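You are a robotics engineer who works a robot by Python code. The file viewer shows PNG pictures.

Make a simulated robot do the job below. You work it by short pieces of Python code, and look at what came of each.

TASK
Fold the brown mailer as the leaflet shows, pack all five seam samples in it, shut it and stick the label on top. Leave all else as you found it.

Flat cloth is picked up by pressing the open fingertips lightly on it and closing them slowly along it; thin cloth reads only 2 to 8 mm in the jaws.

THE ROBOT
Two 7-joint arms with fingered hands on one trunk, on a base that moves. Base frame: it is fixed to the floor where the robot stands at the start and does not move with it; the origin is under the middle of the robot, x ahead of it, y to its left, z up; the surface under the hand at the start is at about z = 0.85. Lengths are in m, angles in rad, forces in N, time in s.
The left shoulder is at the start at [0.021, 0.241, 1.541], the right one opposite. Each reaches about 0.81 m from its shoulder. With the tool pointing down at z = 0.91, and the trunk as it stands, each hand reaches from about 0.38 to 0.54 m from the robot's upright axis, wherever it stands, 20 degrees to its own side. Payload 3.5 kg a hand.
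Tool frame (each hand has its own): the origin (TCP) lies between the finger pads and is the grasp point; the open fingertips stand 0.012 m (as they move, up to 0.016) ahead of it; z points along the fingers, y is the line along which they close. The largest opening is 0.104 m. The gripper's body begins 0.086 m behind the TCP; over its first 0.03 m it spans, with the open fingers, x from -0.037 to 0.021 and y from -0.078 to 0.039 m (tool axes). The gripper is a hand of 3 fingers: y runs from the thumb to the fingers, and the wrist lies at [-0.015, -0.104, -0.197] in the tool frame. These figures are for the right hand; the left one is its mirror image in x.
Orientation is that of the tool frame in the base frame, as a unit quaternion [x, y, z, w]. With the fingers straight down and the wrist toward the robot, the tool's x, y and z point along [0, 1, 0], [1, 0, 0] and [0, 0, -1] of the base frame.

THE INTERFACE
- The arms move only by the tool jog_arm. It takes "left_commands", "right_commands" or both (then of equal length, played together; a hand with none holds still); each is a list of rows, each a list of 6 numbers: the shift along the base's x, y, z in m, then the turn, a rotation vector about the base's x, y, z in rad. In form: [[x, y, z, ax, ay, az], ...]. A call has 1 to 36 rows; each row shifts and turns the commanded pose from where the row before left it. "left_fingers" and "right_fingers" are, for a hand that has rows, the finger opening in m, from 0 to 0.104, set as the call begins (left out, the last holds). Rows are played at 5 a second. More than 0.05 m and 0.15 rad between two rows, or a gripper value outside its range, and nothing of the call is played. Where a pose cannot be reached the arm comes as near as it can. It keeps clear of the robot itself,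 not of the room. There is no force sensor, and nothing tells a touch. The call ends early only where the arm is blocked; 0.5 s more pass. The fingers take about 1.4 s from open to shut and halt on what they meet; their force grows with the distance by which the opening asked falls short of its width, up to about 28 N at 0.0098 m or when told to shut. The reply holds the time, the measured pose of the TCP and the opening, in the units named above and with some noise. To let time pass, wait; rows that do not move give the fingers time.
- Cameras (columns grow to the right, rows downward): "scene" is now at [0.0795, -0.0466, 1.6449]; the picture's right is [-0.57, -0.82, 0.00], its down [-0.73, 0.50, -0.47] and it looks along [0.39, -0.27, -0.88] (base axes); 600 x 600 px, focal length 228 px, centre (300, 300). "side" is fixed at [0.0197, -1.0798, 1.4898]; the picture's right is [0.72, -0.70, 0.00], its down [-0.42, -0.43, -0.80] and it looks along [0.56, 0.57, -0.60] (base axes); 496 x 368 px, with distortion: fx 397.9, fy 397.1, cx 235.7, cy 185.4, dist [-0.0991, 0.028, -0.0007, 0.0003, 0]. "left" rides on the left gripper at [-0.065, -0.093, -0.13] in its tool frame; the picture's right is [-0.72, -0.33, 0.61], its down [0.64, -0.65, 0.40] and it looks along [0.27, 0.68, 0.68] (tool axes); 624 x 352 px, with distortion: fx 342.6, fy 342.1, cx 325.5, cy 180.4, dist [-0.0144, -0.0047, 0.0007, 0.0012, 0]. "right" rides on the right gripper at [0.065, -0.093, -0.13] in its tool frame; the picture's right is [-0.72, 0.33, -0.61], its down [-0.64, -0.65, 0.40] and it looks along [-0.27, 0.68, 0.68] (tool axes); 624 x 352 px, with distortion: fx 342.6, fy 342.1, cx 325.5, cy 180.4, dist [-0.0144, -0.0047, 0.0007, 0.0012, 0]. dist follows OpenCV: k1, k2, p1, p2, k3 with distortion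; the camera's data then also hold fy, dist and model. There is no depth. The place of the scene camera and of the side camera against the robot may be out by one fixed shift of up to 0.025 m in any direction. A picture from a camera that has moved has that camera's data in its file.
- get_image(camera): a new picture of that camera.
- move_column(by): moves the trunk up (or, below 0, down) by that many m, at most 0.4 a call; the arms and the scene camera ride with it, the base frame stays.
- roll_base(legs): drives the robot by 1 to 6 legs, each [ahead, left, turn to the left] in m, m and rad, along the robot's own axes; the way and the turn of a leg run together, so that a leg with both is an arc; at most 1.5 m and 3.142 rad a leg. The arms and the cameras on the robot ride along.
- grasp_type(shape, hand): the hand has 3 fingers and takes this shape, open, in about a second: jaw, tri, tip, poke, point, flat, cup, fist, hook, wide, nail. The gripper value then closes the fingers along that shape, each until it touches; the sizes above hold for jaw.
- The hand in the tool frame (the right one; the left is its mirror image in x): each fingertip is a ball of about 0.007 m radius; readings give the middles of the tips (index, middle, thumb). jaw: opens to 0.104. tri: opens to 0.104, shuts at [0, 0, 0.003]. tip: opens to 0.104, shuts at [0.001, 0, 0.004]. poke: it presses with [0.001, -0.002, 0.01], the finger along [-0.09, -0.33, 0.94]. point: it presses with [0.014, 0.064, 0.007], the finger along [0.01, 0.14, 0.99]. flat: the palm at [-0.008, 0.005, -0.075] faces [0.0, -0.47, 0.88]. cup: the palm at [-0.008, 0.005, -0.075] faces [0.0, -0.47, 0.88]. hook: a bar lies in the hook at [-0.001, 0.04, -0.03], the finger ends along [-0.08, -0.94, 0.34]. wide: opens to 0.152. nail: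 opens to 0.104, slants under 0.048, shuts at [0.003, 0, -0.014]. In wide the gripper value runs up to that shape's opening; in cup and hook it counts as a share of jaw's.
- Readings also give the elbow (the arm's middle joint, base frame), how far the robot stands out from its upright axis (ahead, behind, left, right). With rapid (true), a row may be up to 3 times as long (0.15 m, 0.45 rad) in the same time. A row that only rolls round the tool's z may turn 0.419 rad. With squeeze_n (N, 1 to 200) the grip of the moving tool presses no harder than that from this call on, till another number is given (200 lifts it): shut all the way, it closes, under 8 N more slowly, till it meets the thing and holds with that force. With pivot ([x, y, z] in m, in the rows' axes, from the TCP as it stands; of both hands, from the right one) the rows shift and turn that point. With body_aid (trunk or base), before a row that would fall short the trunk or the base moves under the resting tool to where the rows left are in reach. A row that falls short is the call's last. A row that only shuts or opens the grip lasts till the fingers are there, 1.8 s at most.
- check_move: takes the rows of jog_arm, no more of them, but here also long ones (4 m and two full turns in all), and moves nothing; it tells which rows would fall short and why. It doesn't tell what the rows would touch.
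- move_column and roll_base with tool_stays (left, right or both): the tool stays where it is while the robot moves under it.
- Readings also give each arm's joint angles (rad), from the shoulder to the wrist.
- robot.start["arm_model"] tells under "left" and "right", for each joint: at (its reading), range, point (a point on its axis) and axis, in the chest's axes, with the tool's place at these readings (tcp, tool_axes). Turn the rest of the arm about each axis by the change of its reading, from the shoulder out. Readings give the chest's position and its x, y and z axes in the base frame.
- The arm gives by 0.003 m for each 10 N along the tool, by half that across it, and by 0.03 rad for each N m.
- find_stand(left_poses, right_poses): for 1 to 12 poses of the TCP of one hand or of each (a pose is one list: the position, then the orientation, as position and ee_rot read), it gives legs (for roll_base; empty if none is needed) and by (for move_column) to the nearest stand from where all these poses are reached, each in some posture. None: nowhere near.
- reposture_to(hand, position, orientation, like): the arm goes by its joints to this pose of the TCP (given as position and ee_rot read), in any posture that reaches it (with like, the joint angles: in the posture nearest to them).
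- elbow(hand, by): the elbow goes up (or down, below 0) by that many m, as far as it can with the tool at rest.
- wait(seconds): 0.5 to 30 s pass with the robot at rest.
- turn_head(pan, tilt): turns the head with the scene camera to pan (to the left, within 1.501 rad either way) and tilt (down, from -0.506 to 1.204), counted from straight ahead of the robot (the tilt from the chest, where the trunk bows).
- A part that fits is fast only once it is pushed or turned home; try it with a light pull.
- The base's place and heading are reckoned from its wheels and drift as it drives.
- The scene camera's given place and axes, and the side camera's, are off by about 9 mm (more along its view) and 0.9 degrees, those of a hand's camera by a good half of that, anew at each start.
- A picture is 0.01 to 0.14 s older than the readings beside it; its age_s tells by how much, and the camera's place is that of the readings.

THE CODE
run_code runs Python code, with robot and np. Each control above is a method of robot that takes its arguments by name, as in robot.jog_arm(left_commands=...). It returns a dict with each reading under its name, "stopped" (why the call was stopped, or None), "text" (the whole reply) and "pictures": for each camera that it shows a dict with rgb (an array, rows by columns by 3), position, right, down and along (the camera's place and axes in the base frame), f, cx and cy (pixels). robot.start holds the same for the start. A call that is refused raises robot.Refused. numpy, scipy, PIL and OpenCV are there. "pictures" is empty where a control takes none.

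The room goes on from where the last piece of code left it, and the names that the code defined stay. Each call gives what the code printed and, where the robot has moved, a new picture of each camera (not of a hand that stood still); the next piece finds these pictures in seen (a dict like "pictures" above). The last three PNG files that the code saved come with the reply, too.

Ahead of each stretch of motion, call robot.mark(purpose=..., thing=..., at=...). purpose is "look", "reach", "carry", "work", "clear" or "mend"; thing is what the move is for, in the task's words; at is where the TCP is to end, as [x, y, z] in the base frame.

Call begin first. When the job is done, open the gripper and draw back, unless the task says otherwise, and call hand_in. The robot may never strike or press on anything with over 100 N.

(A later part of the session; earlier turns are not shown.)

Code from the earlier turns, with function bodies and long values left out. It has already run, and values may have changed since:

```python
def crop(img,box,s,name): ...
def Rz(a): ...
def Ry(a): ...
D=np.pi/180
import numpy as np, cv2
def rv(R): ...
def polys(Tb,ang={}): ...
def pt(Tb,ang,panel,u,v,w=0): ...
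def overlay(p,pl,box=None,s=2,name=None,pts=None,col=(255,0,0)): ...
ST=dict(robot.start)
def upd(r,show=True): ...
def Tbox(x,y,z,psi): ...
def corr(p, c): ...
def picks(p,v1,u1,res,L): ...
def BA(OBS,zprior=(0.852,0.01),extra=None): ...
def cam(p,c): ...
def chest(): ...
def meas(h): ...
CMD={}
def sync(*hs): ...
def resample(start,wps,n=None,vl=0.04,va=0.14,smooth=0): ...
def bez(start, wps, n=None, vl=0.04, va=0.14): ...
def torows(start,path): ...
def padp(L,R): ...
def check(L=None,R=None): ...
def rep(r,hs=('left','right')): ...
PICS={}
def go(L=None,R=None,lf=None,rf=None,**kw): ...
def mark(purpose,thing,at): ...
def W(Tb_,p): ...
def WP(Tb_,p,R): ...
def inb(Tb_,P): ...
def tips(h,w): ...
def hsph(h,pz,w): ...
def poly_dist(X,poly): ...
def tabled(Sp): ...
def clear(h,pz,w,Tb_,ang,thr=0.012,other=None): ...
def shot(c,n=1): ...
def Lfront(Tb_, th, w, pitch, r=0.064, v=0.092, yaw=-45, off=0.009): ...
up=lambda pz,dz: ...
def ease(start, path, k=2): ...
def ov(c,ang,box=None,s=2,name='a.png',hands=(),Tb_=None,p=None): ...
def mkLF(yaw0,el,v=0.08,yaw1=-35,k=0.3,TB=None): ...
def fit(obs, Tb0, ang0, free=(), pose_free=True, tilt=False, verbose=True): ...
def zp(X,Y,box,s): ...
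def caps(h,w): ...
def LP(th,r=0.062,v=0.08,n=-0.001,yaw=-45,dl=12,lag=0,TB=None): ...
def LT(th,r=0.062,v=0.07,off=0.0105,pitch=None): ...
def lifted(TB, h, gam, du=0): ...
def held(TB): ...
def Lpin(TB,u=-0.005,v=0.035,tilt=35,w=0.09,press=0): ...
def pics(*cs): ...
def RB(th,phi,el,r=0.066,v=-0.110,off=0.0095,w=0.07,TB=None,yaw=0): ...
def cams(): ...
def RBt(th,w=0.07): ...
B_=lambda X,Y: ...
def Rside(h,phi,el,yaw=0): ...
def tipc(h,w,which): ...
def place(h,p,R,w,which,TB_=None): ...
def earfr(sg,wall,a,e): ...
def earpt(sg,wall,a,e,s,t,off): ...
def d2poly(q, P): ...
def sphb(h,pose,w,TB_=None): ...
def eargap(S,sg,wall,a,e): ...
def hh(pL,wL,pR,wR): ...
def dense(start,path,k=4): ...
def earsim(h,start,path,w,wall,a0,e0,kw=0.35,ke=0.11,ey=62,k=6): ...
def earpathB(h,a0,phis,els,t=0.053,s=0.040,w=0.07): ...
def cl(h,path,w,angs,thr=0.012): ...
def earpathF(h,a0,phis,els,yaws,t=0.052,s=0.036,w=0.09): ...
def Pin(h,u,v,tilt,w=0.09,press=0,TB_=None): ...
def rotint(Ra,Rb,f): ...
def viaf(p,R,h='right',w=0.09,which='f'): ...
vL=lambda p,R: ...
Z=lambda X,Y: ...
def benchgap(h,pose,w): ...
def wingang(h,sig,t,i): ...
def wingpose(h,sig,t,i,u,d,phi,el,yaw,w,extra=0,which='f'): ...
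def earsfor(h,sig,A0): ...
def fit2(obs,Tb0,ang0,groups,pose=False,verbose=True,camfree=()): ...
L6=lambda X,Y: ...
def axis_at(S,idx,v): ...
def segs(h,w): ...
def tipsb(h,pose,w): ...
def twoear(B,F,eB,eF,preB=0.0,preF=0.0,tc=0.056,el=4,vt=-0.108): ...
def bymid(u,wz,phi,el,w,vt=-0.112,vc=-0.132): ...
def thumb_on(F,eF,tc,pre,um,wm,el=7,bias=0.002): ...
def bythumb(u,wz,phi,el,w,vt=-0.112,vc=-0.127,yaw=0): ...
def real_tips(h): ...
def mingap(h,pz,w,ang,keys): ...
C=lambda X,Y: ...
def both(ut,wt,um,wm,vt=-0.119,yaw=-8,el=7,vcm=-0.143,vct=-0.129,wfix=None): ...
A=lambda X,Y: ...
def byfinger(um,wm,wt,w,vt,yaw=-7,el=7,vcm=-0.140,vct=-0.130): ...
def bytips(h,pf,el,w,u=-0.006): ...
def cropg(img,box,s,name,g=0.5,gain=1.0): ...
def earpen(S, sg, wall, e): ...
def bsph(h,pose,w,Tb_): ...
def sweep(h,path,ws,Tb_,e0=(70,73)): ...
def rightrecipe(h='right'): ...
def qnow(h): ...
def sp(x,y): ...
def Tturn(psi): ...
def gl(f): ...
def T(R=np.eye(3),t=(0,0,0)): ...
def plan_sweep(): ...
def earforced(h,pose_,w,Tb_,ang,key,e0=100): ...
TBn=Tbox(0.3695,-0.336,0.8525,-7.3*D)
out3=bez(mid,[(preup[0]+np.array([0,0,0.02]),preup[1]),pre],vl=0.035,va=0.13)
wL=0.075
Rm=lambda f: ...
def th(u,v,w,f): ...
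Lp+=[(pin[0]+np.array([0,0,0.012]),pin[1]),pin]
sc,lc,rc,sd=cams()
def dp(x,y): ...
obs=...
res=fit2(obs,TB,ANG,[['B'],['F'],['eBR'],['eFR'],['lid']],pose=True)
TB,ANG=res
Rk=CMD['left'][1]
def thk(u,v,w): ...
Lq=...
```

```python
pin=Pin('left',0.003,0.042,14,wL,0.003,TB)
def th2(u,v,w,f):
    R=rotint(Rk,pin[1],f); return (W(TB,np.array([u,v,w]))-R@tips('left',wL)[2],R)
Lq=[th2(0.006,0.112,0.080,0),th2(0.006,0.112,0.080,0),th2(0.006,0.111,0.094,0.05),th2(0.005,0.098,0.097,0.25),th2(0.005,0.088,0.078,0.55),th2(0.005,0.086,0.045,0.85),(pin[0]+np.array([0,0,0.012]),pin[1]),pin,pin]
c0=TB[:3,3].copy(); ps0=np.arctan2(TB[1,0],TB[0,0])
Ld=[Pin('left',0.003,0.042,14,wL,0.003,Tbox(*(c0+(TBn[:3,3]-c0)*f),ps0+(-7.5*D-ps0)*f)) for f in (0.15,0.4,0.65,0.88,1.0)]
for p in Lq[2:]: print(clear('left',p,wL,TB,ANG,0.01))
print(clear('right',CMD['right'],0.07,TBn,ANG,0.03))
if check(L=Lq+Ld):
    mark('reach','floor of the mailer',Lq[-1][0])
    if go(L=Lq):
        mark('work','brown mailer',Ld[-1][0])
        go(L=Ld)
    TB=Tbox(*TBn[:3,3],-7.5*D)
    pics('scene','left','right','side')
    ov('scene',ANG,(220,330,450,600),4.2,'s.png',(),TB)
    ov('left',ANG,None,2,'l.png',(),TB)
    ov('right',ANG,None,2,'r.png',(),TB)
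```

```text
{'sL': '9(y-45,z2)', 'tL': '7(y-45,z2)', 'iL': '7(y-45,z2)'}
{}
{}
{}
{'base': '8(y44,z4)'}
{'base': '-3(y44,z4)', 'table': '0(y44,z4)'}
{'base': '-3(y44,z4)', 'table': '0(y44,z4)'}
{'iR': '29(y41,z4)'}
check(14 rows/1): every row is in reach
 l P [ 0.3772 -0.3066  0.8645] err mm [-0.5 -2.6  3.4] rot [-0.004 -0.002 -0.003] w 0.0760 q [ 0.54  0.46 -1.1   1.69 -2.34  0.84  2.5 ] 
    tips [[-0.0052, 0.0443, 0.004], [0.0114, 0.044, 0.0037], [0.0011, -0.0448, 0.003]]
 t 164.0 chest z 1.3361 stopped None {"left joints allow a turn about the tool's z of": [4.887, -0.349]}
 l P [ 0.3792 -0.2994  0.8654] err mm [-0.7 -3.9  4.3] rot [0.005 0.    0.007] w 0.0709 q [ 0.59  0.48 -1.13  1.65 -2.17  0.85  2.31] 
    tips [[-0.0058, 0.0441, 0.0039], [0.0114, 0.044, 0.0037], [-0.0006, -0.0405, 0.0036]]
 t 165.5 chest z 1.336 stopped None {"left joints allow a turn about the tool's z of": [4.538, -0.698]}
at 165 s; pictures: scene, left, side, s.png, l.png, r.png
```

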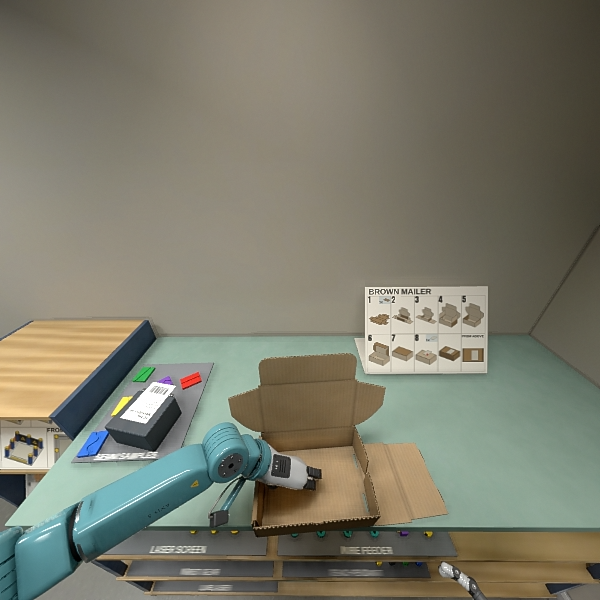

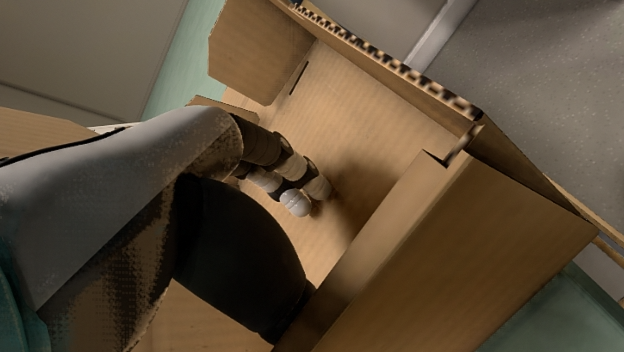

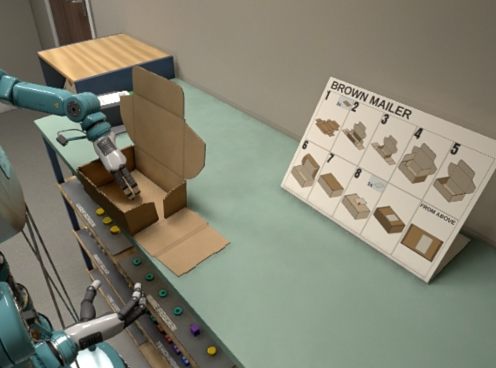

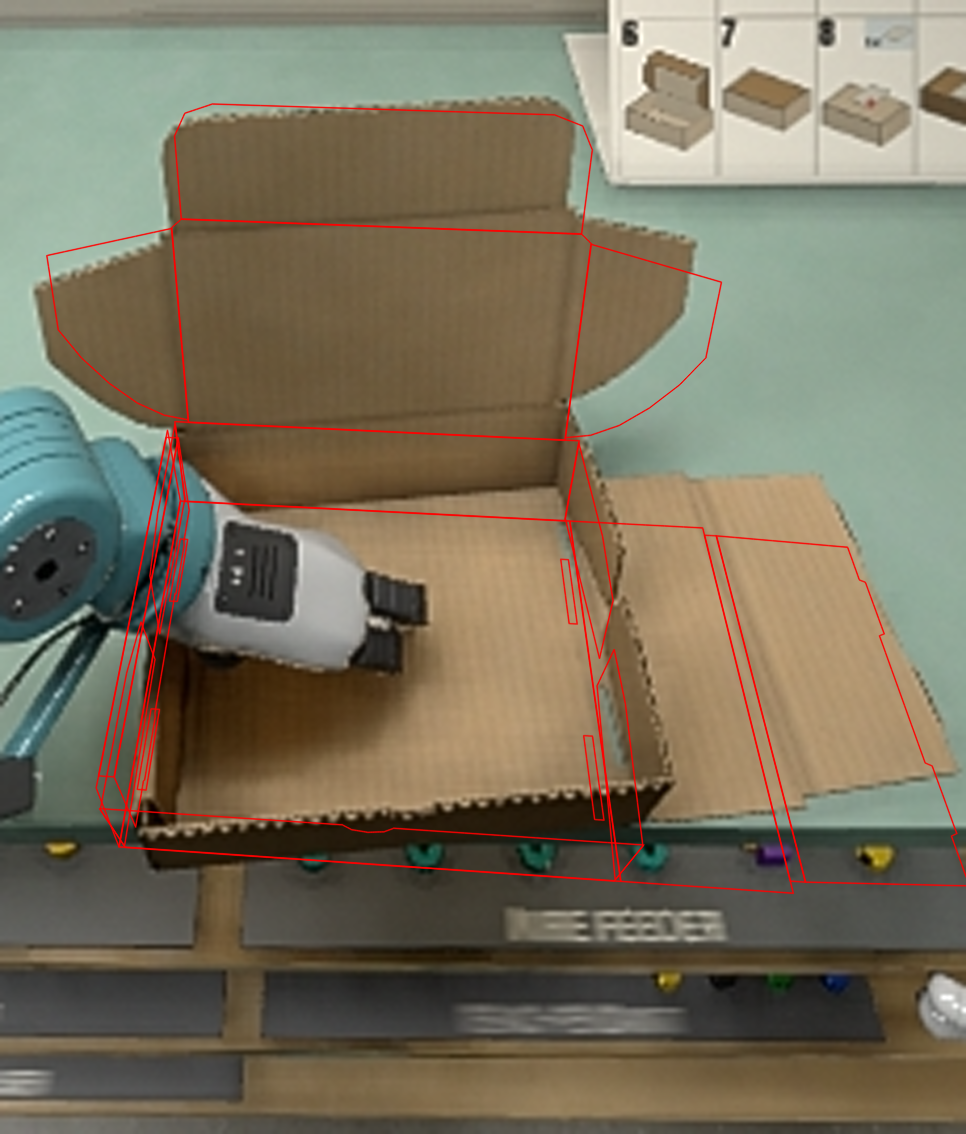

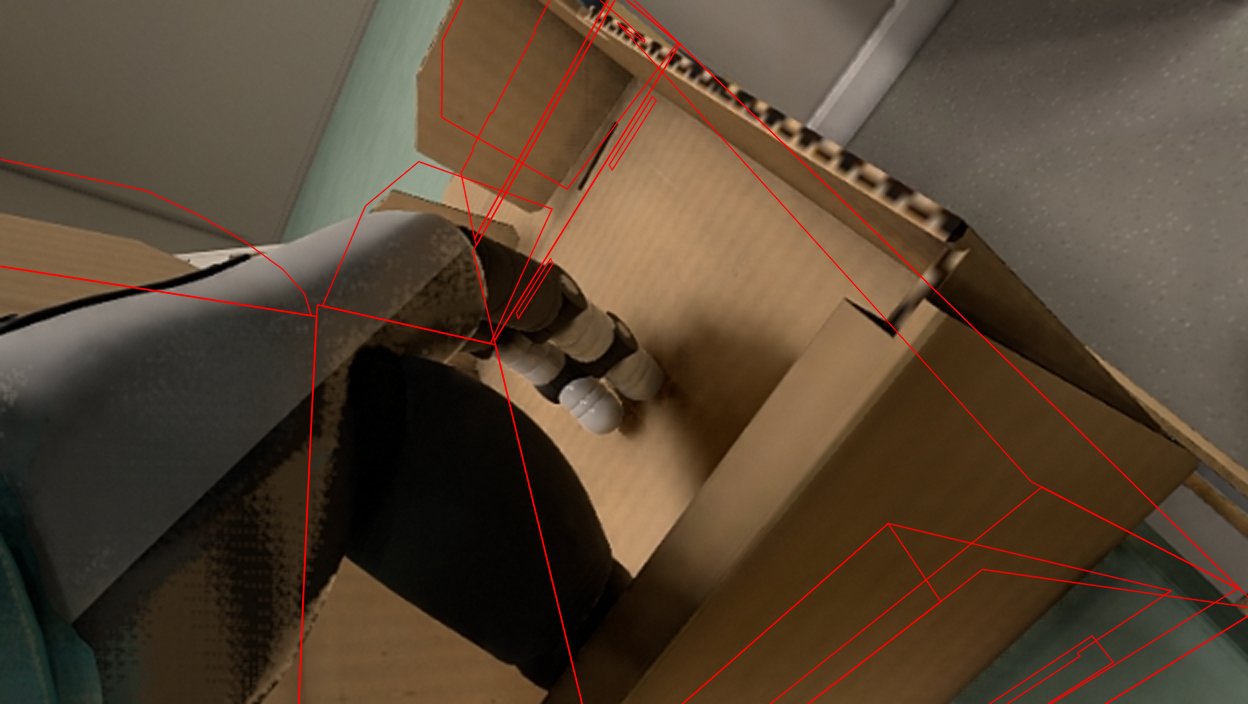

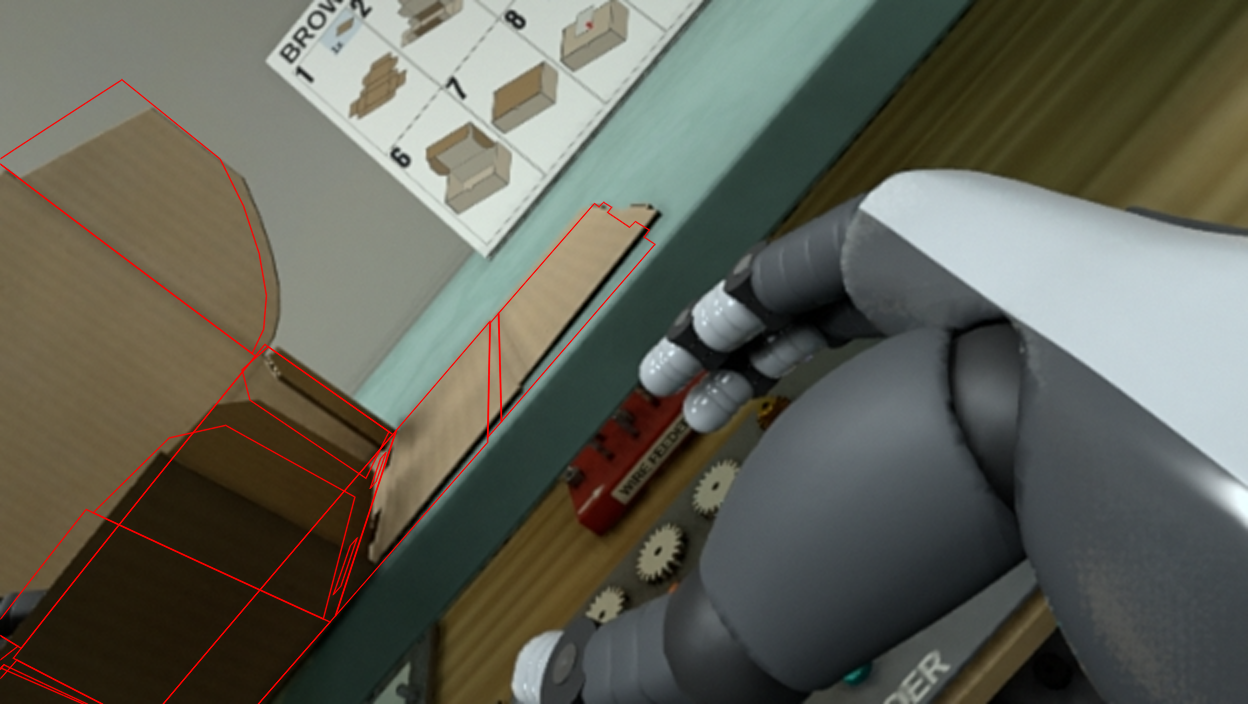

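```python
TB=res[0].copy()
TB[:3,3]+=np.array([0.0005,-0.001,0])
ov('left',ANG,None,2,'l.png',(),TB)
ov('scene',ANG,(220,330,450,600),4.2,'s.png',(),TB)
print(real_tips('left'))
def idx(u,v,w,tilt,yaw):
    R=TB[:3,:3]@Rz(yaw*D)@Ry(-tilt*D)@Rside('left',180,90)
    return (W(TB,np.array([u,v,w]))-R@tips('left',wL)[0],R)
print(np.round(rv(idx(0,0,0,14,0)[1]@Pin('left',0,0.04,14,wL,0,TB)[1].T)/D,1))
Ln=[idx(0.0,0.005,0.014,13,-7),idx(-0.02,-0.012,0.02,6,-9),idx(-0.042,-0.032,0.02,-1,-11),idx(-0.06,-0.044,0.018,-8,-12),idx(-0.07,-0.046,0.018,-10,-12)]
for p in Ln: print(np.round(tipsb('left',p,wL),3).tolist(),clear('left',p,wL,TB,ANG,0.012))
Ln+=[idx(u,-0.046,0.018,-10,-12) for u in (-0.079,-0.088,-0.096)]
print(check(L=Ln))
```

```text
[[-0.004   0.0039  0.0082]
 [ 0.0126  0.002   0.0125]
 [ 0.0112  0.0873  0.0088]]
[ 0.9 -0.  -0. ]
[[-0.0, 0.005, 0.014], [0.016, 0.003, 0.018], [0.017, 0.094, 0.016]] {'base': '6(y44,z4)', 'eBL': '10(y-47,z-15)', 'tL': '7(y-39,z-64)', 'iL': '6(y-47,z-15)', 'table': '9(y44,z4)'}
[[-0.02, -0.012, 0.02], [-0.003, -0.015, 0.022], [-0.0, 0.076, 0.022]] {}
[[-0.042, -0.032, 0.02], [-0.025, -0.035, 0.02], [-0.019, 0.055, 0.021]] {}
[[-0.06, -0.044, 0.018], [-0.044, -0.048, 0.016], [-0.035, 0.043, 0.018]] {'base': '8(y44,z4)', 'F': '11(y44,z4)', 'table': '11(y44,z4)'}
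[[-0.07, -0.046, 0.018], [-0.054, -0.049, 0.015], [-0.045, 0.041, 0.018]] {'base': '7(y44,z4)', 'F': '1(y44,z4)', 'table': '10(y44,z4)'}
check(8 rows/1): every row is in reach
True
at 165 s; pictures: scene, side, l.png, s.png
```

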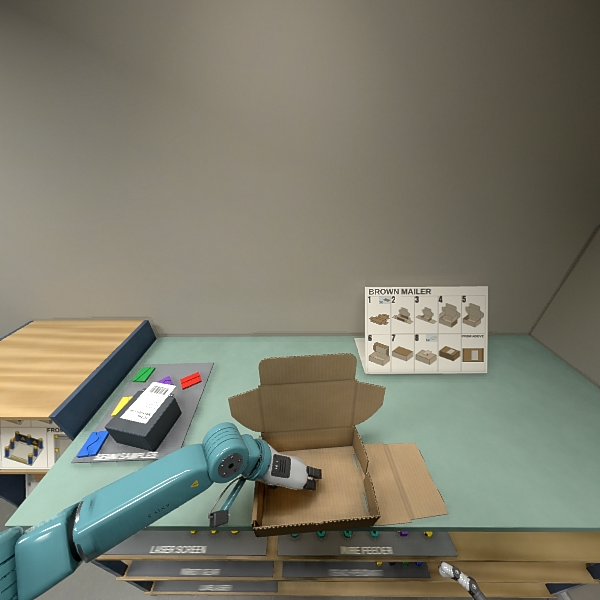

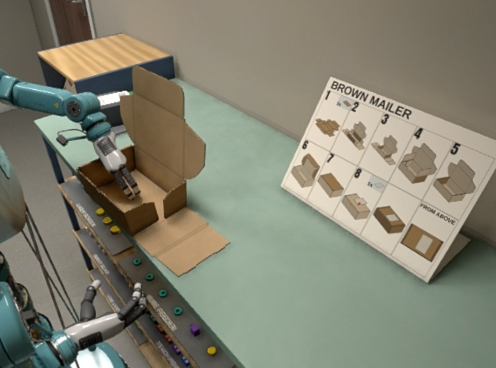

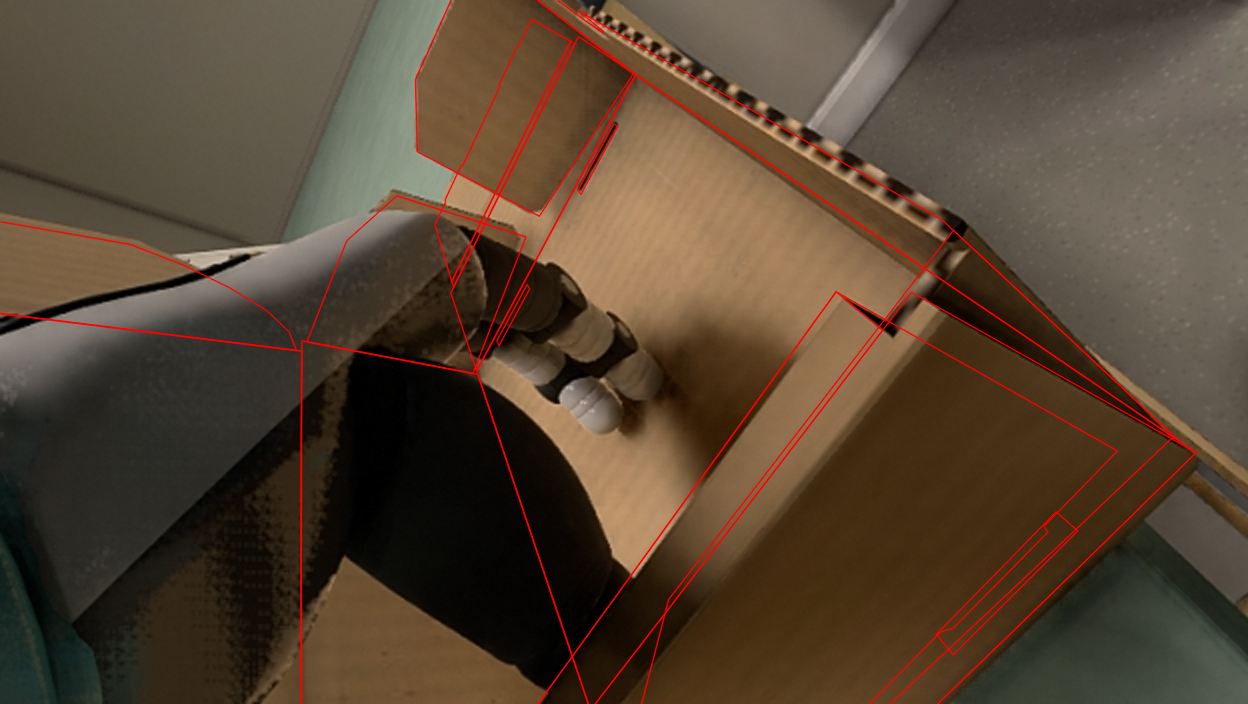

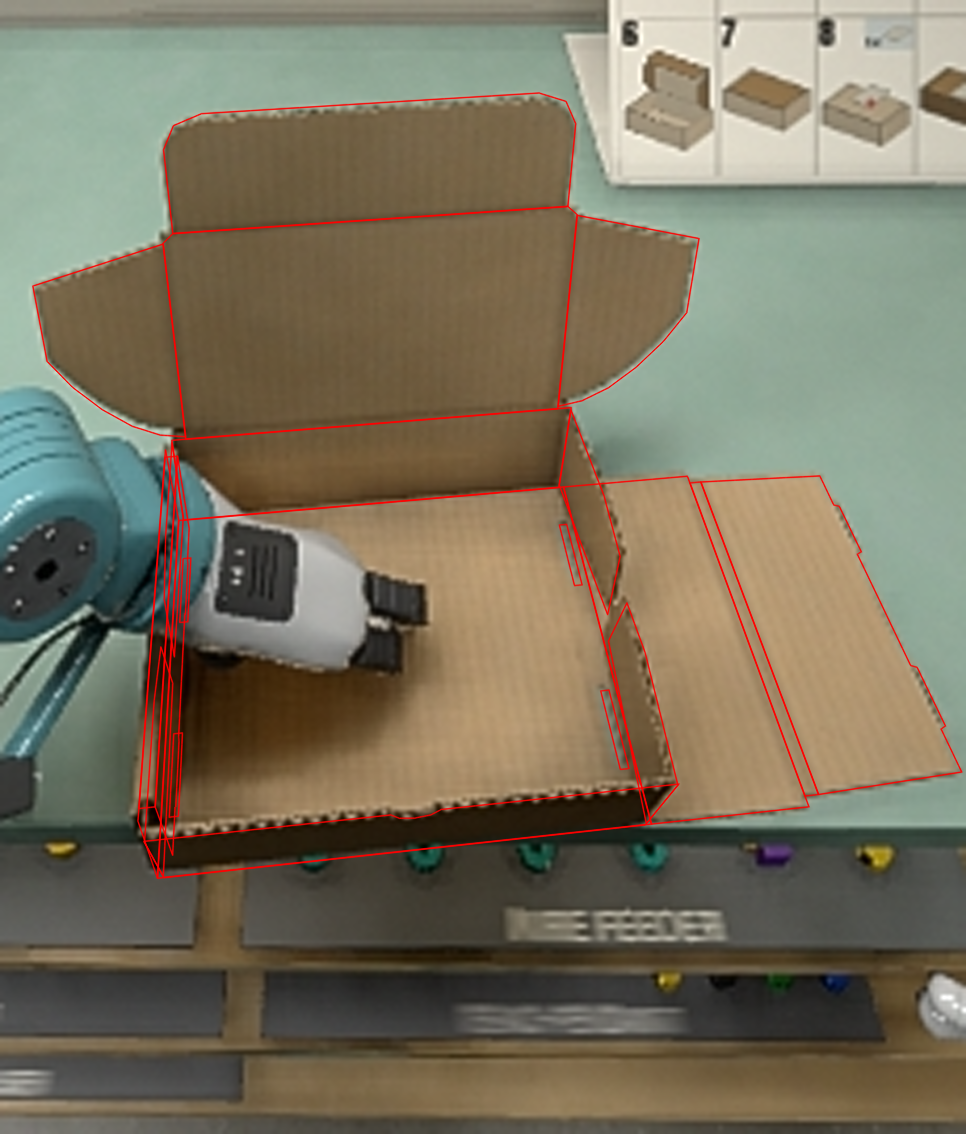

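```python
mark('mend','brown mailer',Ln[-1][0])
go(L=Ln)
pics('scene','left','right','side')
TBg=Tbox(0.351,-0.3465,0.8525,-2.5*D)
ov('scene',ANG,(220,330,450,600),4.2,'s.png',(),TBg)
ov('left',ANG,None,2,'l.png',(),TBg)
ov('right',ANG,None,2,'r.png',(),TBg)
```

```text
l P [ 0.2922 -0.3508  0.8727] err mm [-0.5 -0.7 -0.7] rot [ 0.001 -0.004 -0.   ] w 0.0719 q [ 0.67  0.29 -1.2   1.52 -1.92  1.12  2.42] 
    tips [[-0.0058, 0.0441, 0.0039], [0.0114, 0.044, 0.0037], [0.0008, -0.0458, 0.0021]]
 t 167.6 chest z 1.3363 stopped None {"left joints allow a turn about the tool's z of": [1.571, -0.698]}
at 168 s; pictures: scene, left, side, s.png, l.png, r.png
```

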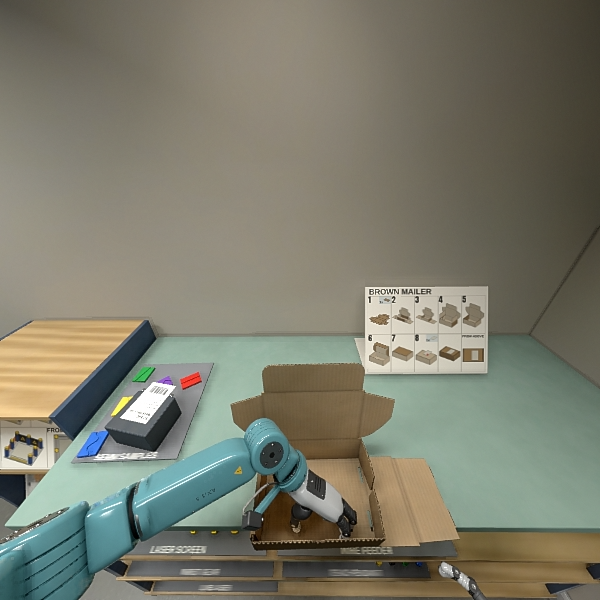

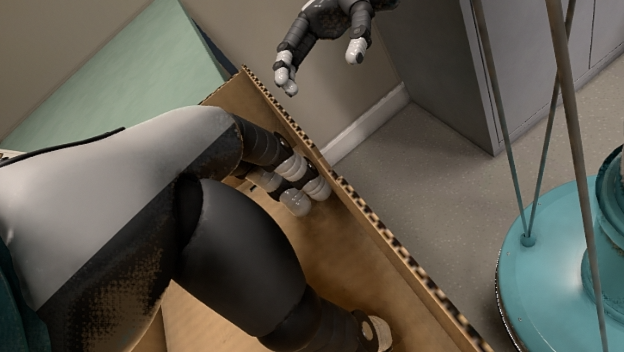

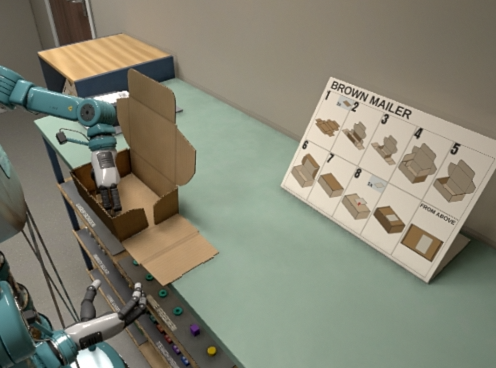

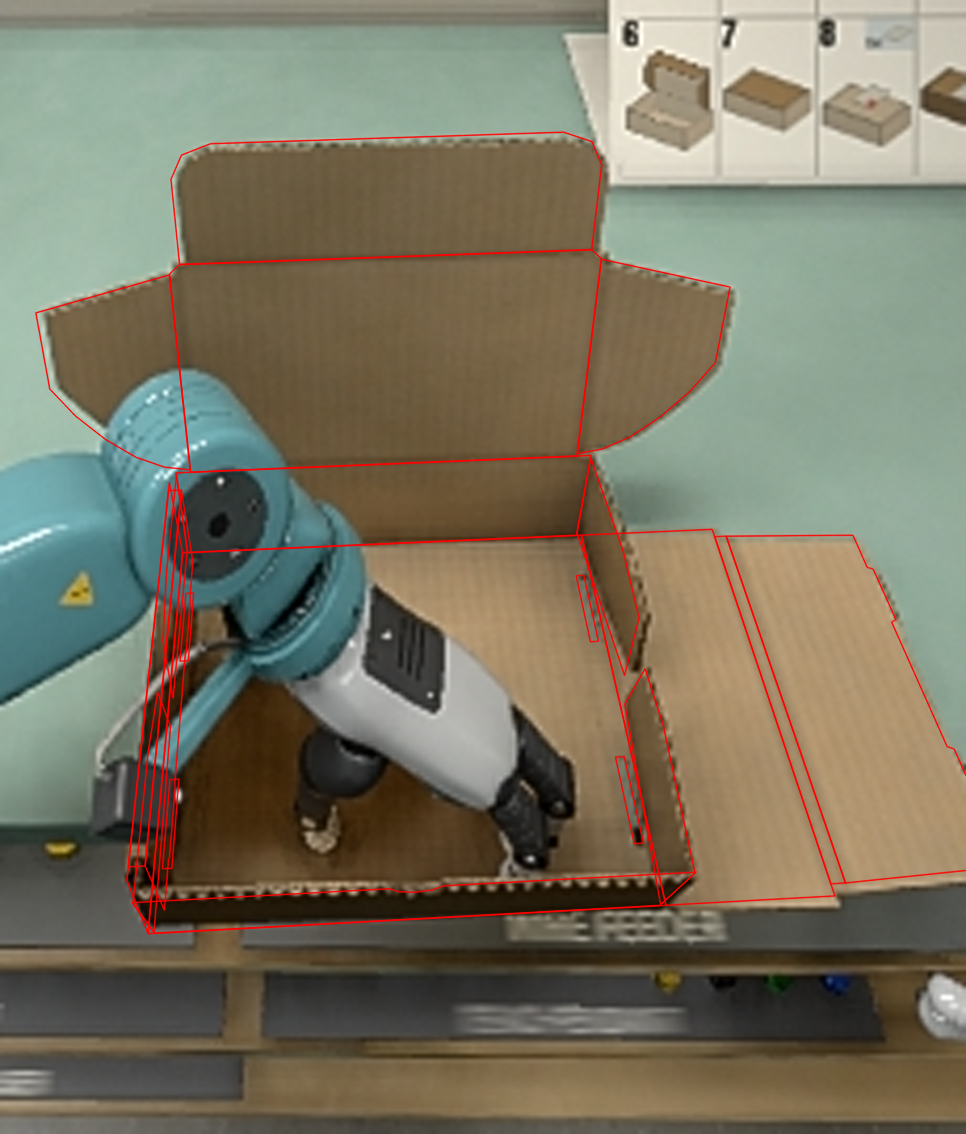

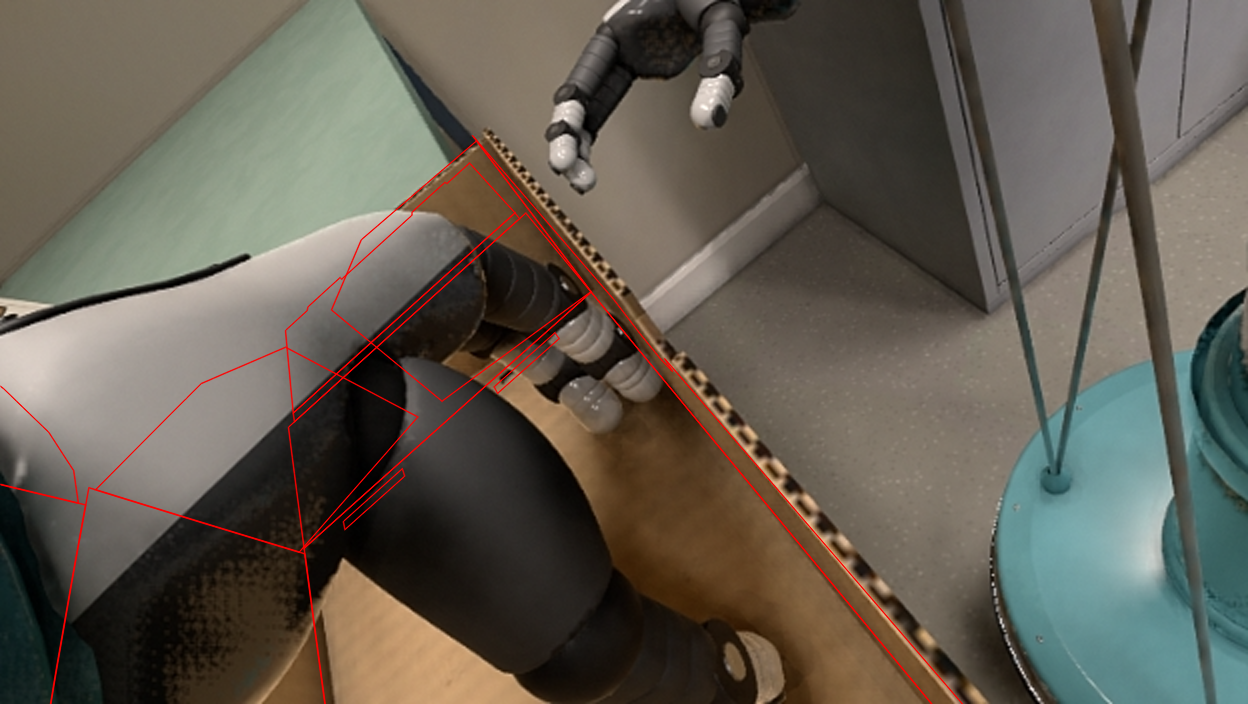

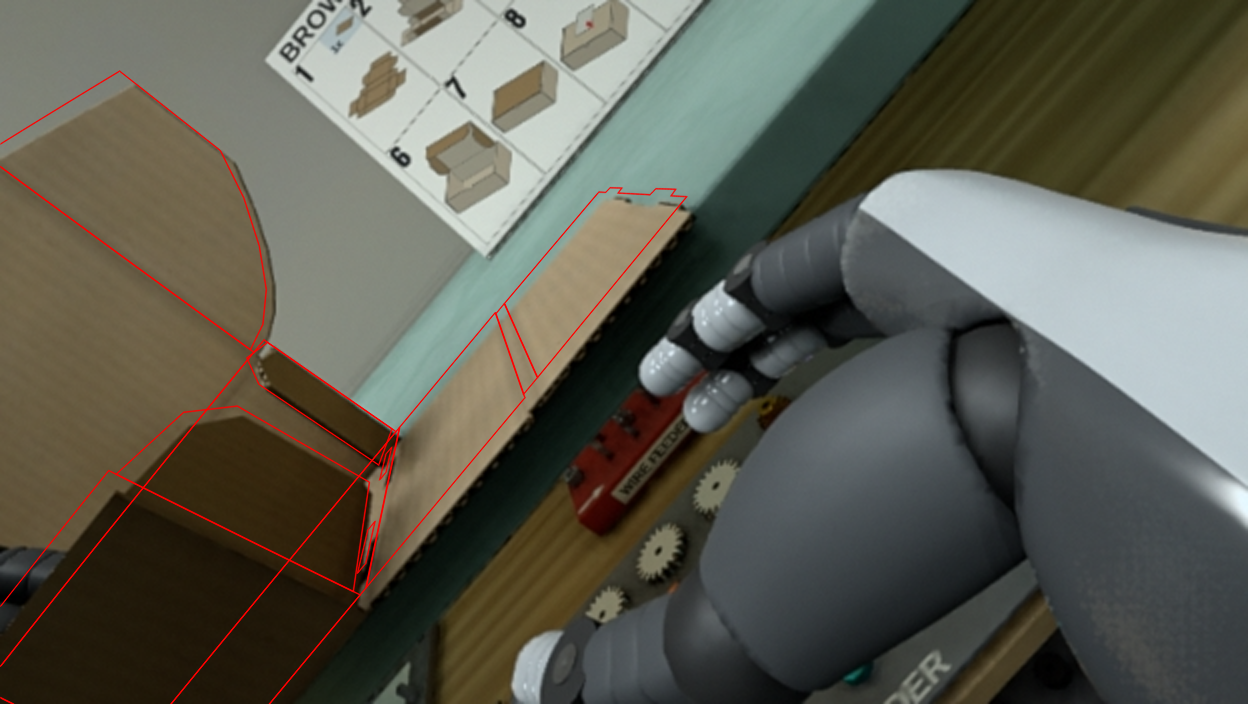

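```python
crop(PICS['side']['rgb'],(60,110,230,290),6,'sd.png')
crop(PICS['scene']['rgb'],(330,440,490,590),6,'s.png')
```

```text
at 168 s; pictures: sd.png, s.png
```

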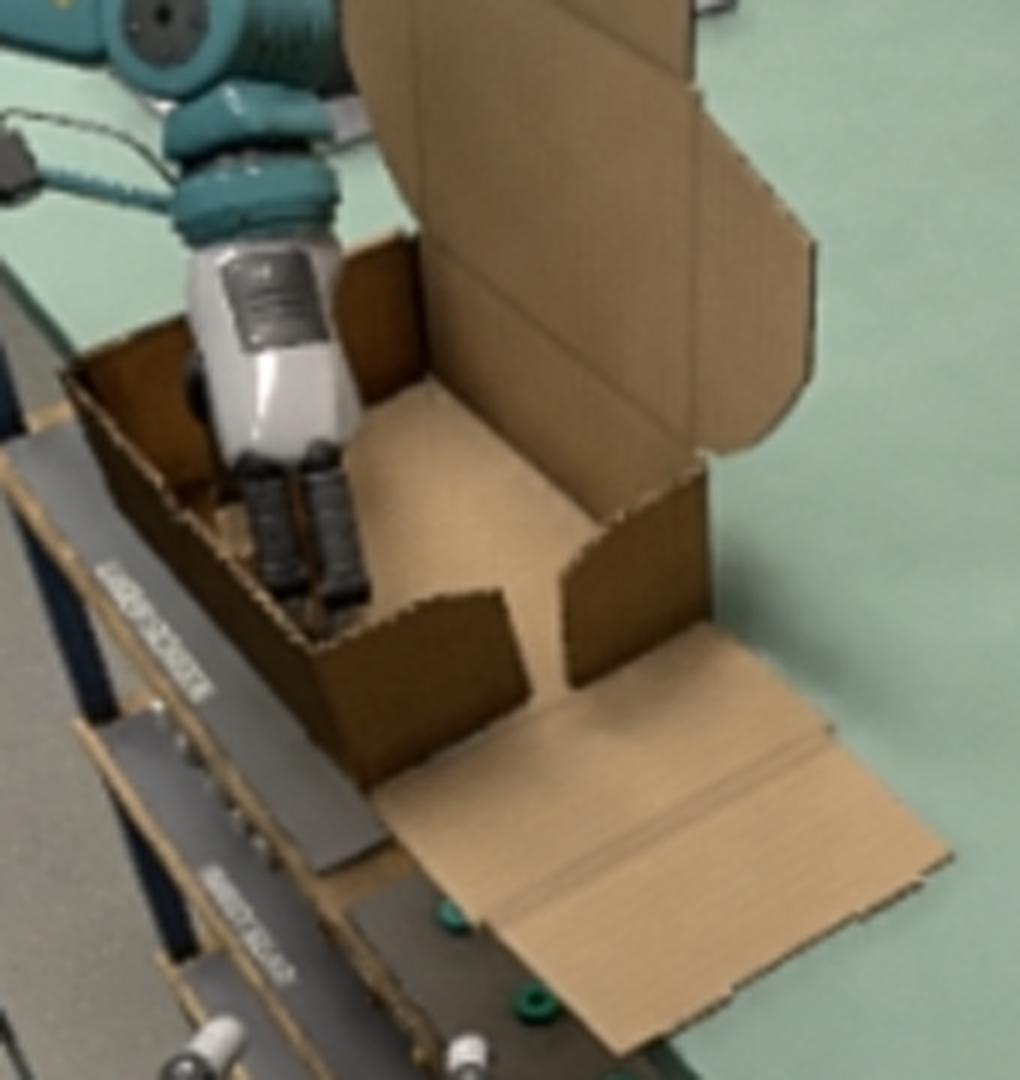

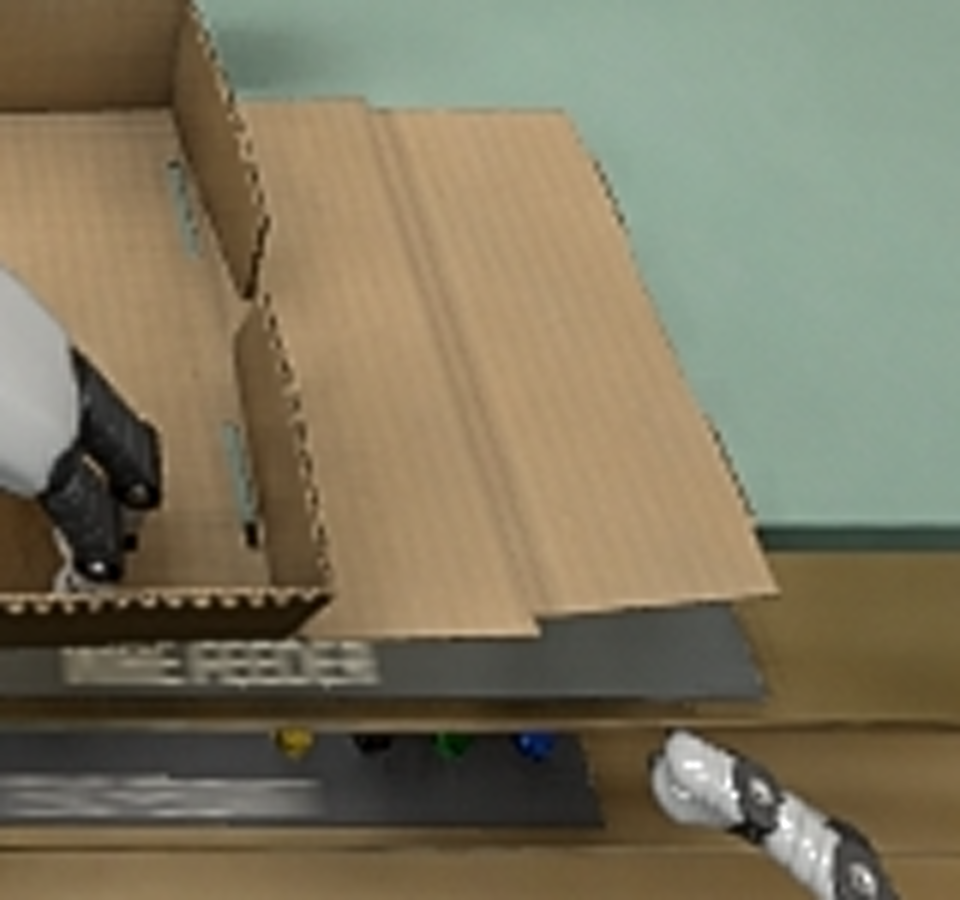

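```python
sc,lc,rc,sd=cams()
def dp(x,y): return zp(x,y,(60,110),6)
def s6(x,y): return zp(x,y,(330,440),6)
obs=[(sc,s6(778,593),'iR',(-0.071,-0.282)),(sc,s6(565,112),'iR',(0.071,-0.282)),(sc,s6(541,635),'sR',(-0.0775,-0.199)),(sc,s6(364,98),'sR',(0.0775,-0.199)),(sc,s6(331,595),'F',(-0.156,-0.1165)),
     (sc,sp(130,893),'F',(-0.156,0.1165)),(sc,sp(47,313),'dL',(0.279,0.1775)),(sc,sp(735,290),'dR',(0.279,-0.1775)),(sc,sp(595,457),'B',(0.156,-0.1165)),(sc,s6(250,297),'eBR',(0.08,-0.1885)),
     (sd,dp(620,1055),'iR',(-0.071,-0.282)),(sd,dp(954,855),'iR',(0.071,-0.282)),(sd,dp(710,622),'base',(0.0775,-0.1195)),(sd,dp(313,650),'F',(-0.156,-0.1165)),(sd,dp(705,462),'B',(0.156,-0.1165)),(sd,dp(560,575),'eBR',(0.1375,-0.1885)),(sd,dp(500,592),'eFR',(-0.1375,-0.1885)),(sd,dp(370,793),'base',(-0.0775,-0.1195)),
     (lc,Z(485,133),'F',(-0.156,-0.1165))]
res=fit2(obs,TBg,ANG,[['B'],['F'],['eBR'],['eFR'],['lid']],pose=True)
TB,ANG=res
PR=rightrecipe()
print(benchgap('right',PR[0],0.07), np.round(tipsb('right',CMD['right'],0.07),4))
P0=wingpose('right',0,0,0,-0.0635,0.040,85,3,-40,0.07,extra=0.0055,which='i')
print(benchgap('right',P0,0.07),np.round(tipsb('right',P0,0.07),4))
```

```text
pos [ 0.3521 -0.3469  0.8525] yaw -3.6 {"['B']": 85.6, "['F']": 84.4, "['eBR']": 80.3, "['eFR']": 86.0, "['lid']": -3.4} cam [] res [0.8 0.6 1.5 0.8 0.5 0.7 2.1 0.7 0.2 1.6 0.1 0.3 1.1 1.  0.7 1.  0.2 1.1 2.8]
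(np.float64(0.0064047387174673), np.int64(18)) [[-0.1051 -0.2367 -0.0135]
 [-0.1068 -0.2363 -0.0304]
 [-0.1673 -0.1785 -0.012 ]]
(np.float64(0.004405070184630765), np.int64(18)) [[-0.0635 -0.246  -0.015 ]
 [-0.0652 -0.2457 -0.0319]
 [-0.1294 -0.1919 -0.0135]]
at 168 s; pictures: none, as the robot has not moved
```

```python
pin=Pin('left',0.003,0.042,14,wL,0.003,TB)
Lb=bez(CMD['left'],[(CMD['left'][0]+TB[:3,:3]@np.array([0.03,0.01,0.004]),rotint(CMD['left'][1],pin[1],0.4)),(pin[0]+np.array([0,0,0.018]),pin[1]),(pin[0]+np.array([0,0,0.008]),pin[1])],vl=0.03,va=0.12)+[pin]
for p in Lb: print(np.round(tipsb('left',p,wL)[[0,2]],3).tolist(),clear('left',p,wL,TB,ANG,0.008))
P0=wingpose('right',0,0,0,-0.0645,0.040,85,3,-40,0.07,extra=0.0055,which='i')
Rin=resample(CMD['right'],[P0],n=len(Lb))
up1=dense(P0,PR[1:4],2)+resample(PR[3],PR[4:11],vl=0.02,va=0.11)
print(len(Lb),len(up1))
seq=[(6,1,1),(14,3,3),(23,6,6),(32,9,9),(42,13,12),(52,17,15),(62,20,18),(72,22,20),(82,23,21),(89,26,24),(90,34,33),(90,42,41),(90,50,49)]
for a,p in zip(seq,PR[1:14]):
    w_=0.07 if a[0]<90 else 0.06
    A_=dict(ANG,sR=a[0],tR=a[1],iR=a[2],eBR=88,eFR=88)
    print(a,clear('right',p,w_,TB,A_,0.008),'hh',np.round(hh(pin,wL,p,w_),3))
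print(check(L=Lb,R=Rin+up1))
```

```text
[[-0.052, -0.042, 0.019], [-0.036, 0.047, 0.02]] {}
[[-0.034, -0.03, 0.02], [-0.021, 0.059, 0.021]] {}
[[-0.016, -0.017, 0.019], [-0.007, 0.073, 0.02]] {}
[[0.0, -0.003, 0.012], [0.006, 0.087, 0.013]] {'base': '4(y44,z4)', 'table': '7(y44,z4)'}
[[0.0, -0.003, 0.004], [0.006, 0.087, 0.005]] {'base': '-3(y44,z4)', 'table': '0(y44,z4)'}
5 20
(6, 1, 1) {'iR': '1(y47,z-20)', 'table': '5(y41,z4)'} hh 0.206
(14, 3, 3) {'iR': '2(y41,z4)'} hh 0.21
(23, 6, 6) {'iR': '2(y41,z4)'} hh 0.212
(32, 9, 9) {'iR': '2(y41,z4)'} hh 0.207
(42, 13, 12) {'iR': '2(y41,z4)'} hh 0.192
(52, 17, 15) {'iR': '2(y41,z4)'} hh 0.173
(62, 20, 18) {'iR': '2(y41,z4)'} hh 0.151
(72, 22, 20) {'iR': '2(y41,z4)'} hh 0.129
(82, 23, 21) {'iR': '2(y41,z4)'} hh 0.107
(89, 26, 24) {'iR': '2(y41,z4)'} hh 0.087
(90, 34, 33) {'iR': '2(y36,z4)'} hh 0.073
(90, 42, 41) {'sR': '7(y-37,z2)', 'iR': '2(y36,z4)'} hh 0.062
(90, 50, 49) {'eFR': '7(y-37,z2)', 'sR': '6(y-37,z2)', 'iR': '2(y36,z4)'} hh 0.053
check(25 rows/1): every row is in reach
True
at 168 s; pictures: scene, side
```

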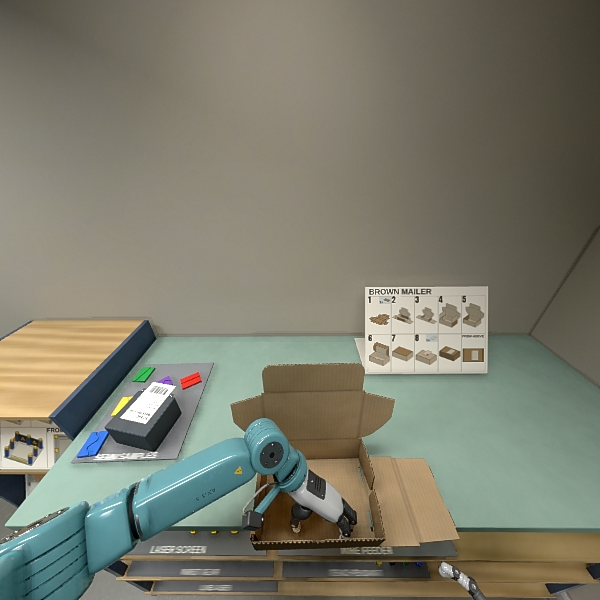

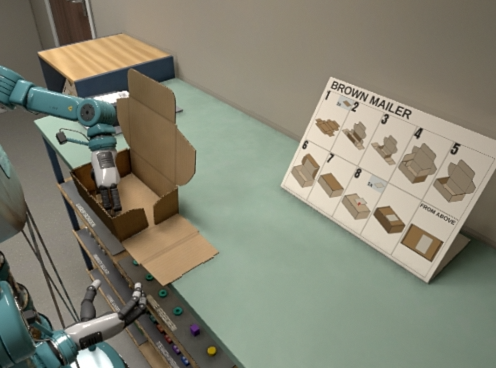

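```python
mark('reach','right side wall of the mailer',P0[0])
ok=go(L=Lb,R=Rin)
print(real_tips('right'))
if ok:
    mark('work','right side wall of the mailer',up1[-1][0])
    go(R=up1[:10])
pics('scene','left','right','side')
A_=dict(ANG,sR=42,tR=13,iR=12)
ov('scene',A_,(250,330,480,600),4.2,'s.png',(),TB)
ov('side',A_,(60,110,230,290),6,'sd.png',(),TB)
ov('right',A_,None,2,'r.png',(),TB)
```

```text
l P [ 0.3583 -0.3068  0.866 ] err mm [-1.4 -1.1  4.9] rot [ 0.001 -0.003  0.002] w 0.0758 q [ 0.55  0.48 -1.15  1.73 -2.32  0.83  2.49] 
    tips [[-0.0058, 0.0441, 0.0039], [0.0114, 0.044, 0.0037], [0.0002, -0.0471, 0.0035]]
 r P [ 0.2384 -0.5628  0.8351] err mm [-0.4 -0.7 -0.3] rot [ 0.002  0.002 -0.002] w 0.0701 q [ 0.05  0.78 -1.51  1.24  1.38  1.32  1.16] 
    tips [[0.0064, 0.0419, 0.004], [-0.0114, 0.0421, 0.0037], [0.0001, -0.0439, 0.0034]]
 t 169.2 chest z 1.3361 stopped None {"left joints allow a turn about the tool's z of": [4.712, -0.524], "right joints allow a turn about the tool's z of": [1.396, -0.698]}
[[-0.0649 -0.2467 -0.015 ]
 [-0.0668 -0.2467 -0.0327]
 [-0.131  -0.1917 -0.0135]]
 r P [ 0.2704 -0.5585  0.9311] err mm [ 0.3 -1.   1.3] rot [-0.007  0.004 -0.002] w 0.0713 q [ 0.32  1.15 -1.56  1.58  0.96  1.08  0.8 ] 
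    tips [[0.0066, 0.0429, 0.004], [-0.0114, 0.0421, 0.0037], [0.0001, -0.0439, 0.0034]]
 t 171.7 chest z 1.3362 stopped None {"right joints allow a turn about the tool's z of": [1.396, -4.363]}
at 172 s; pictures: scene, right, left, side, s.png, sd.png, r.png
```

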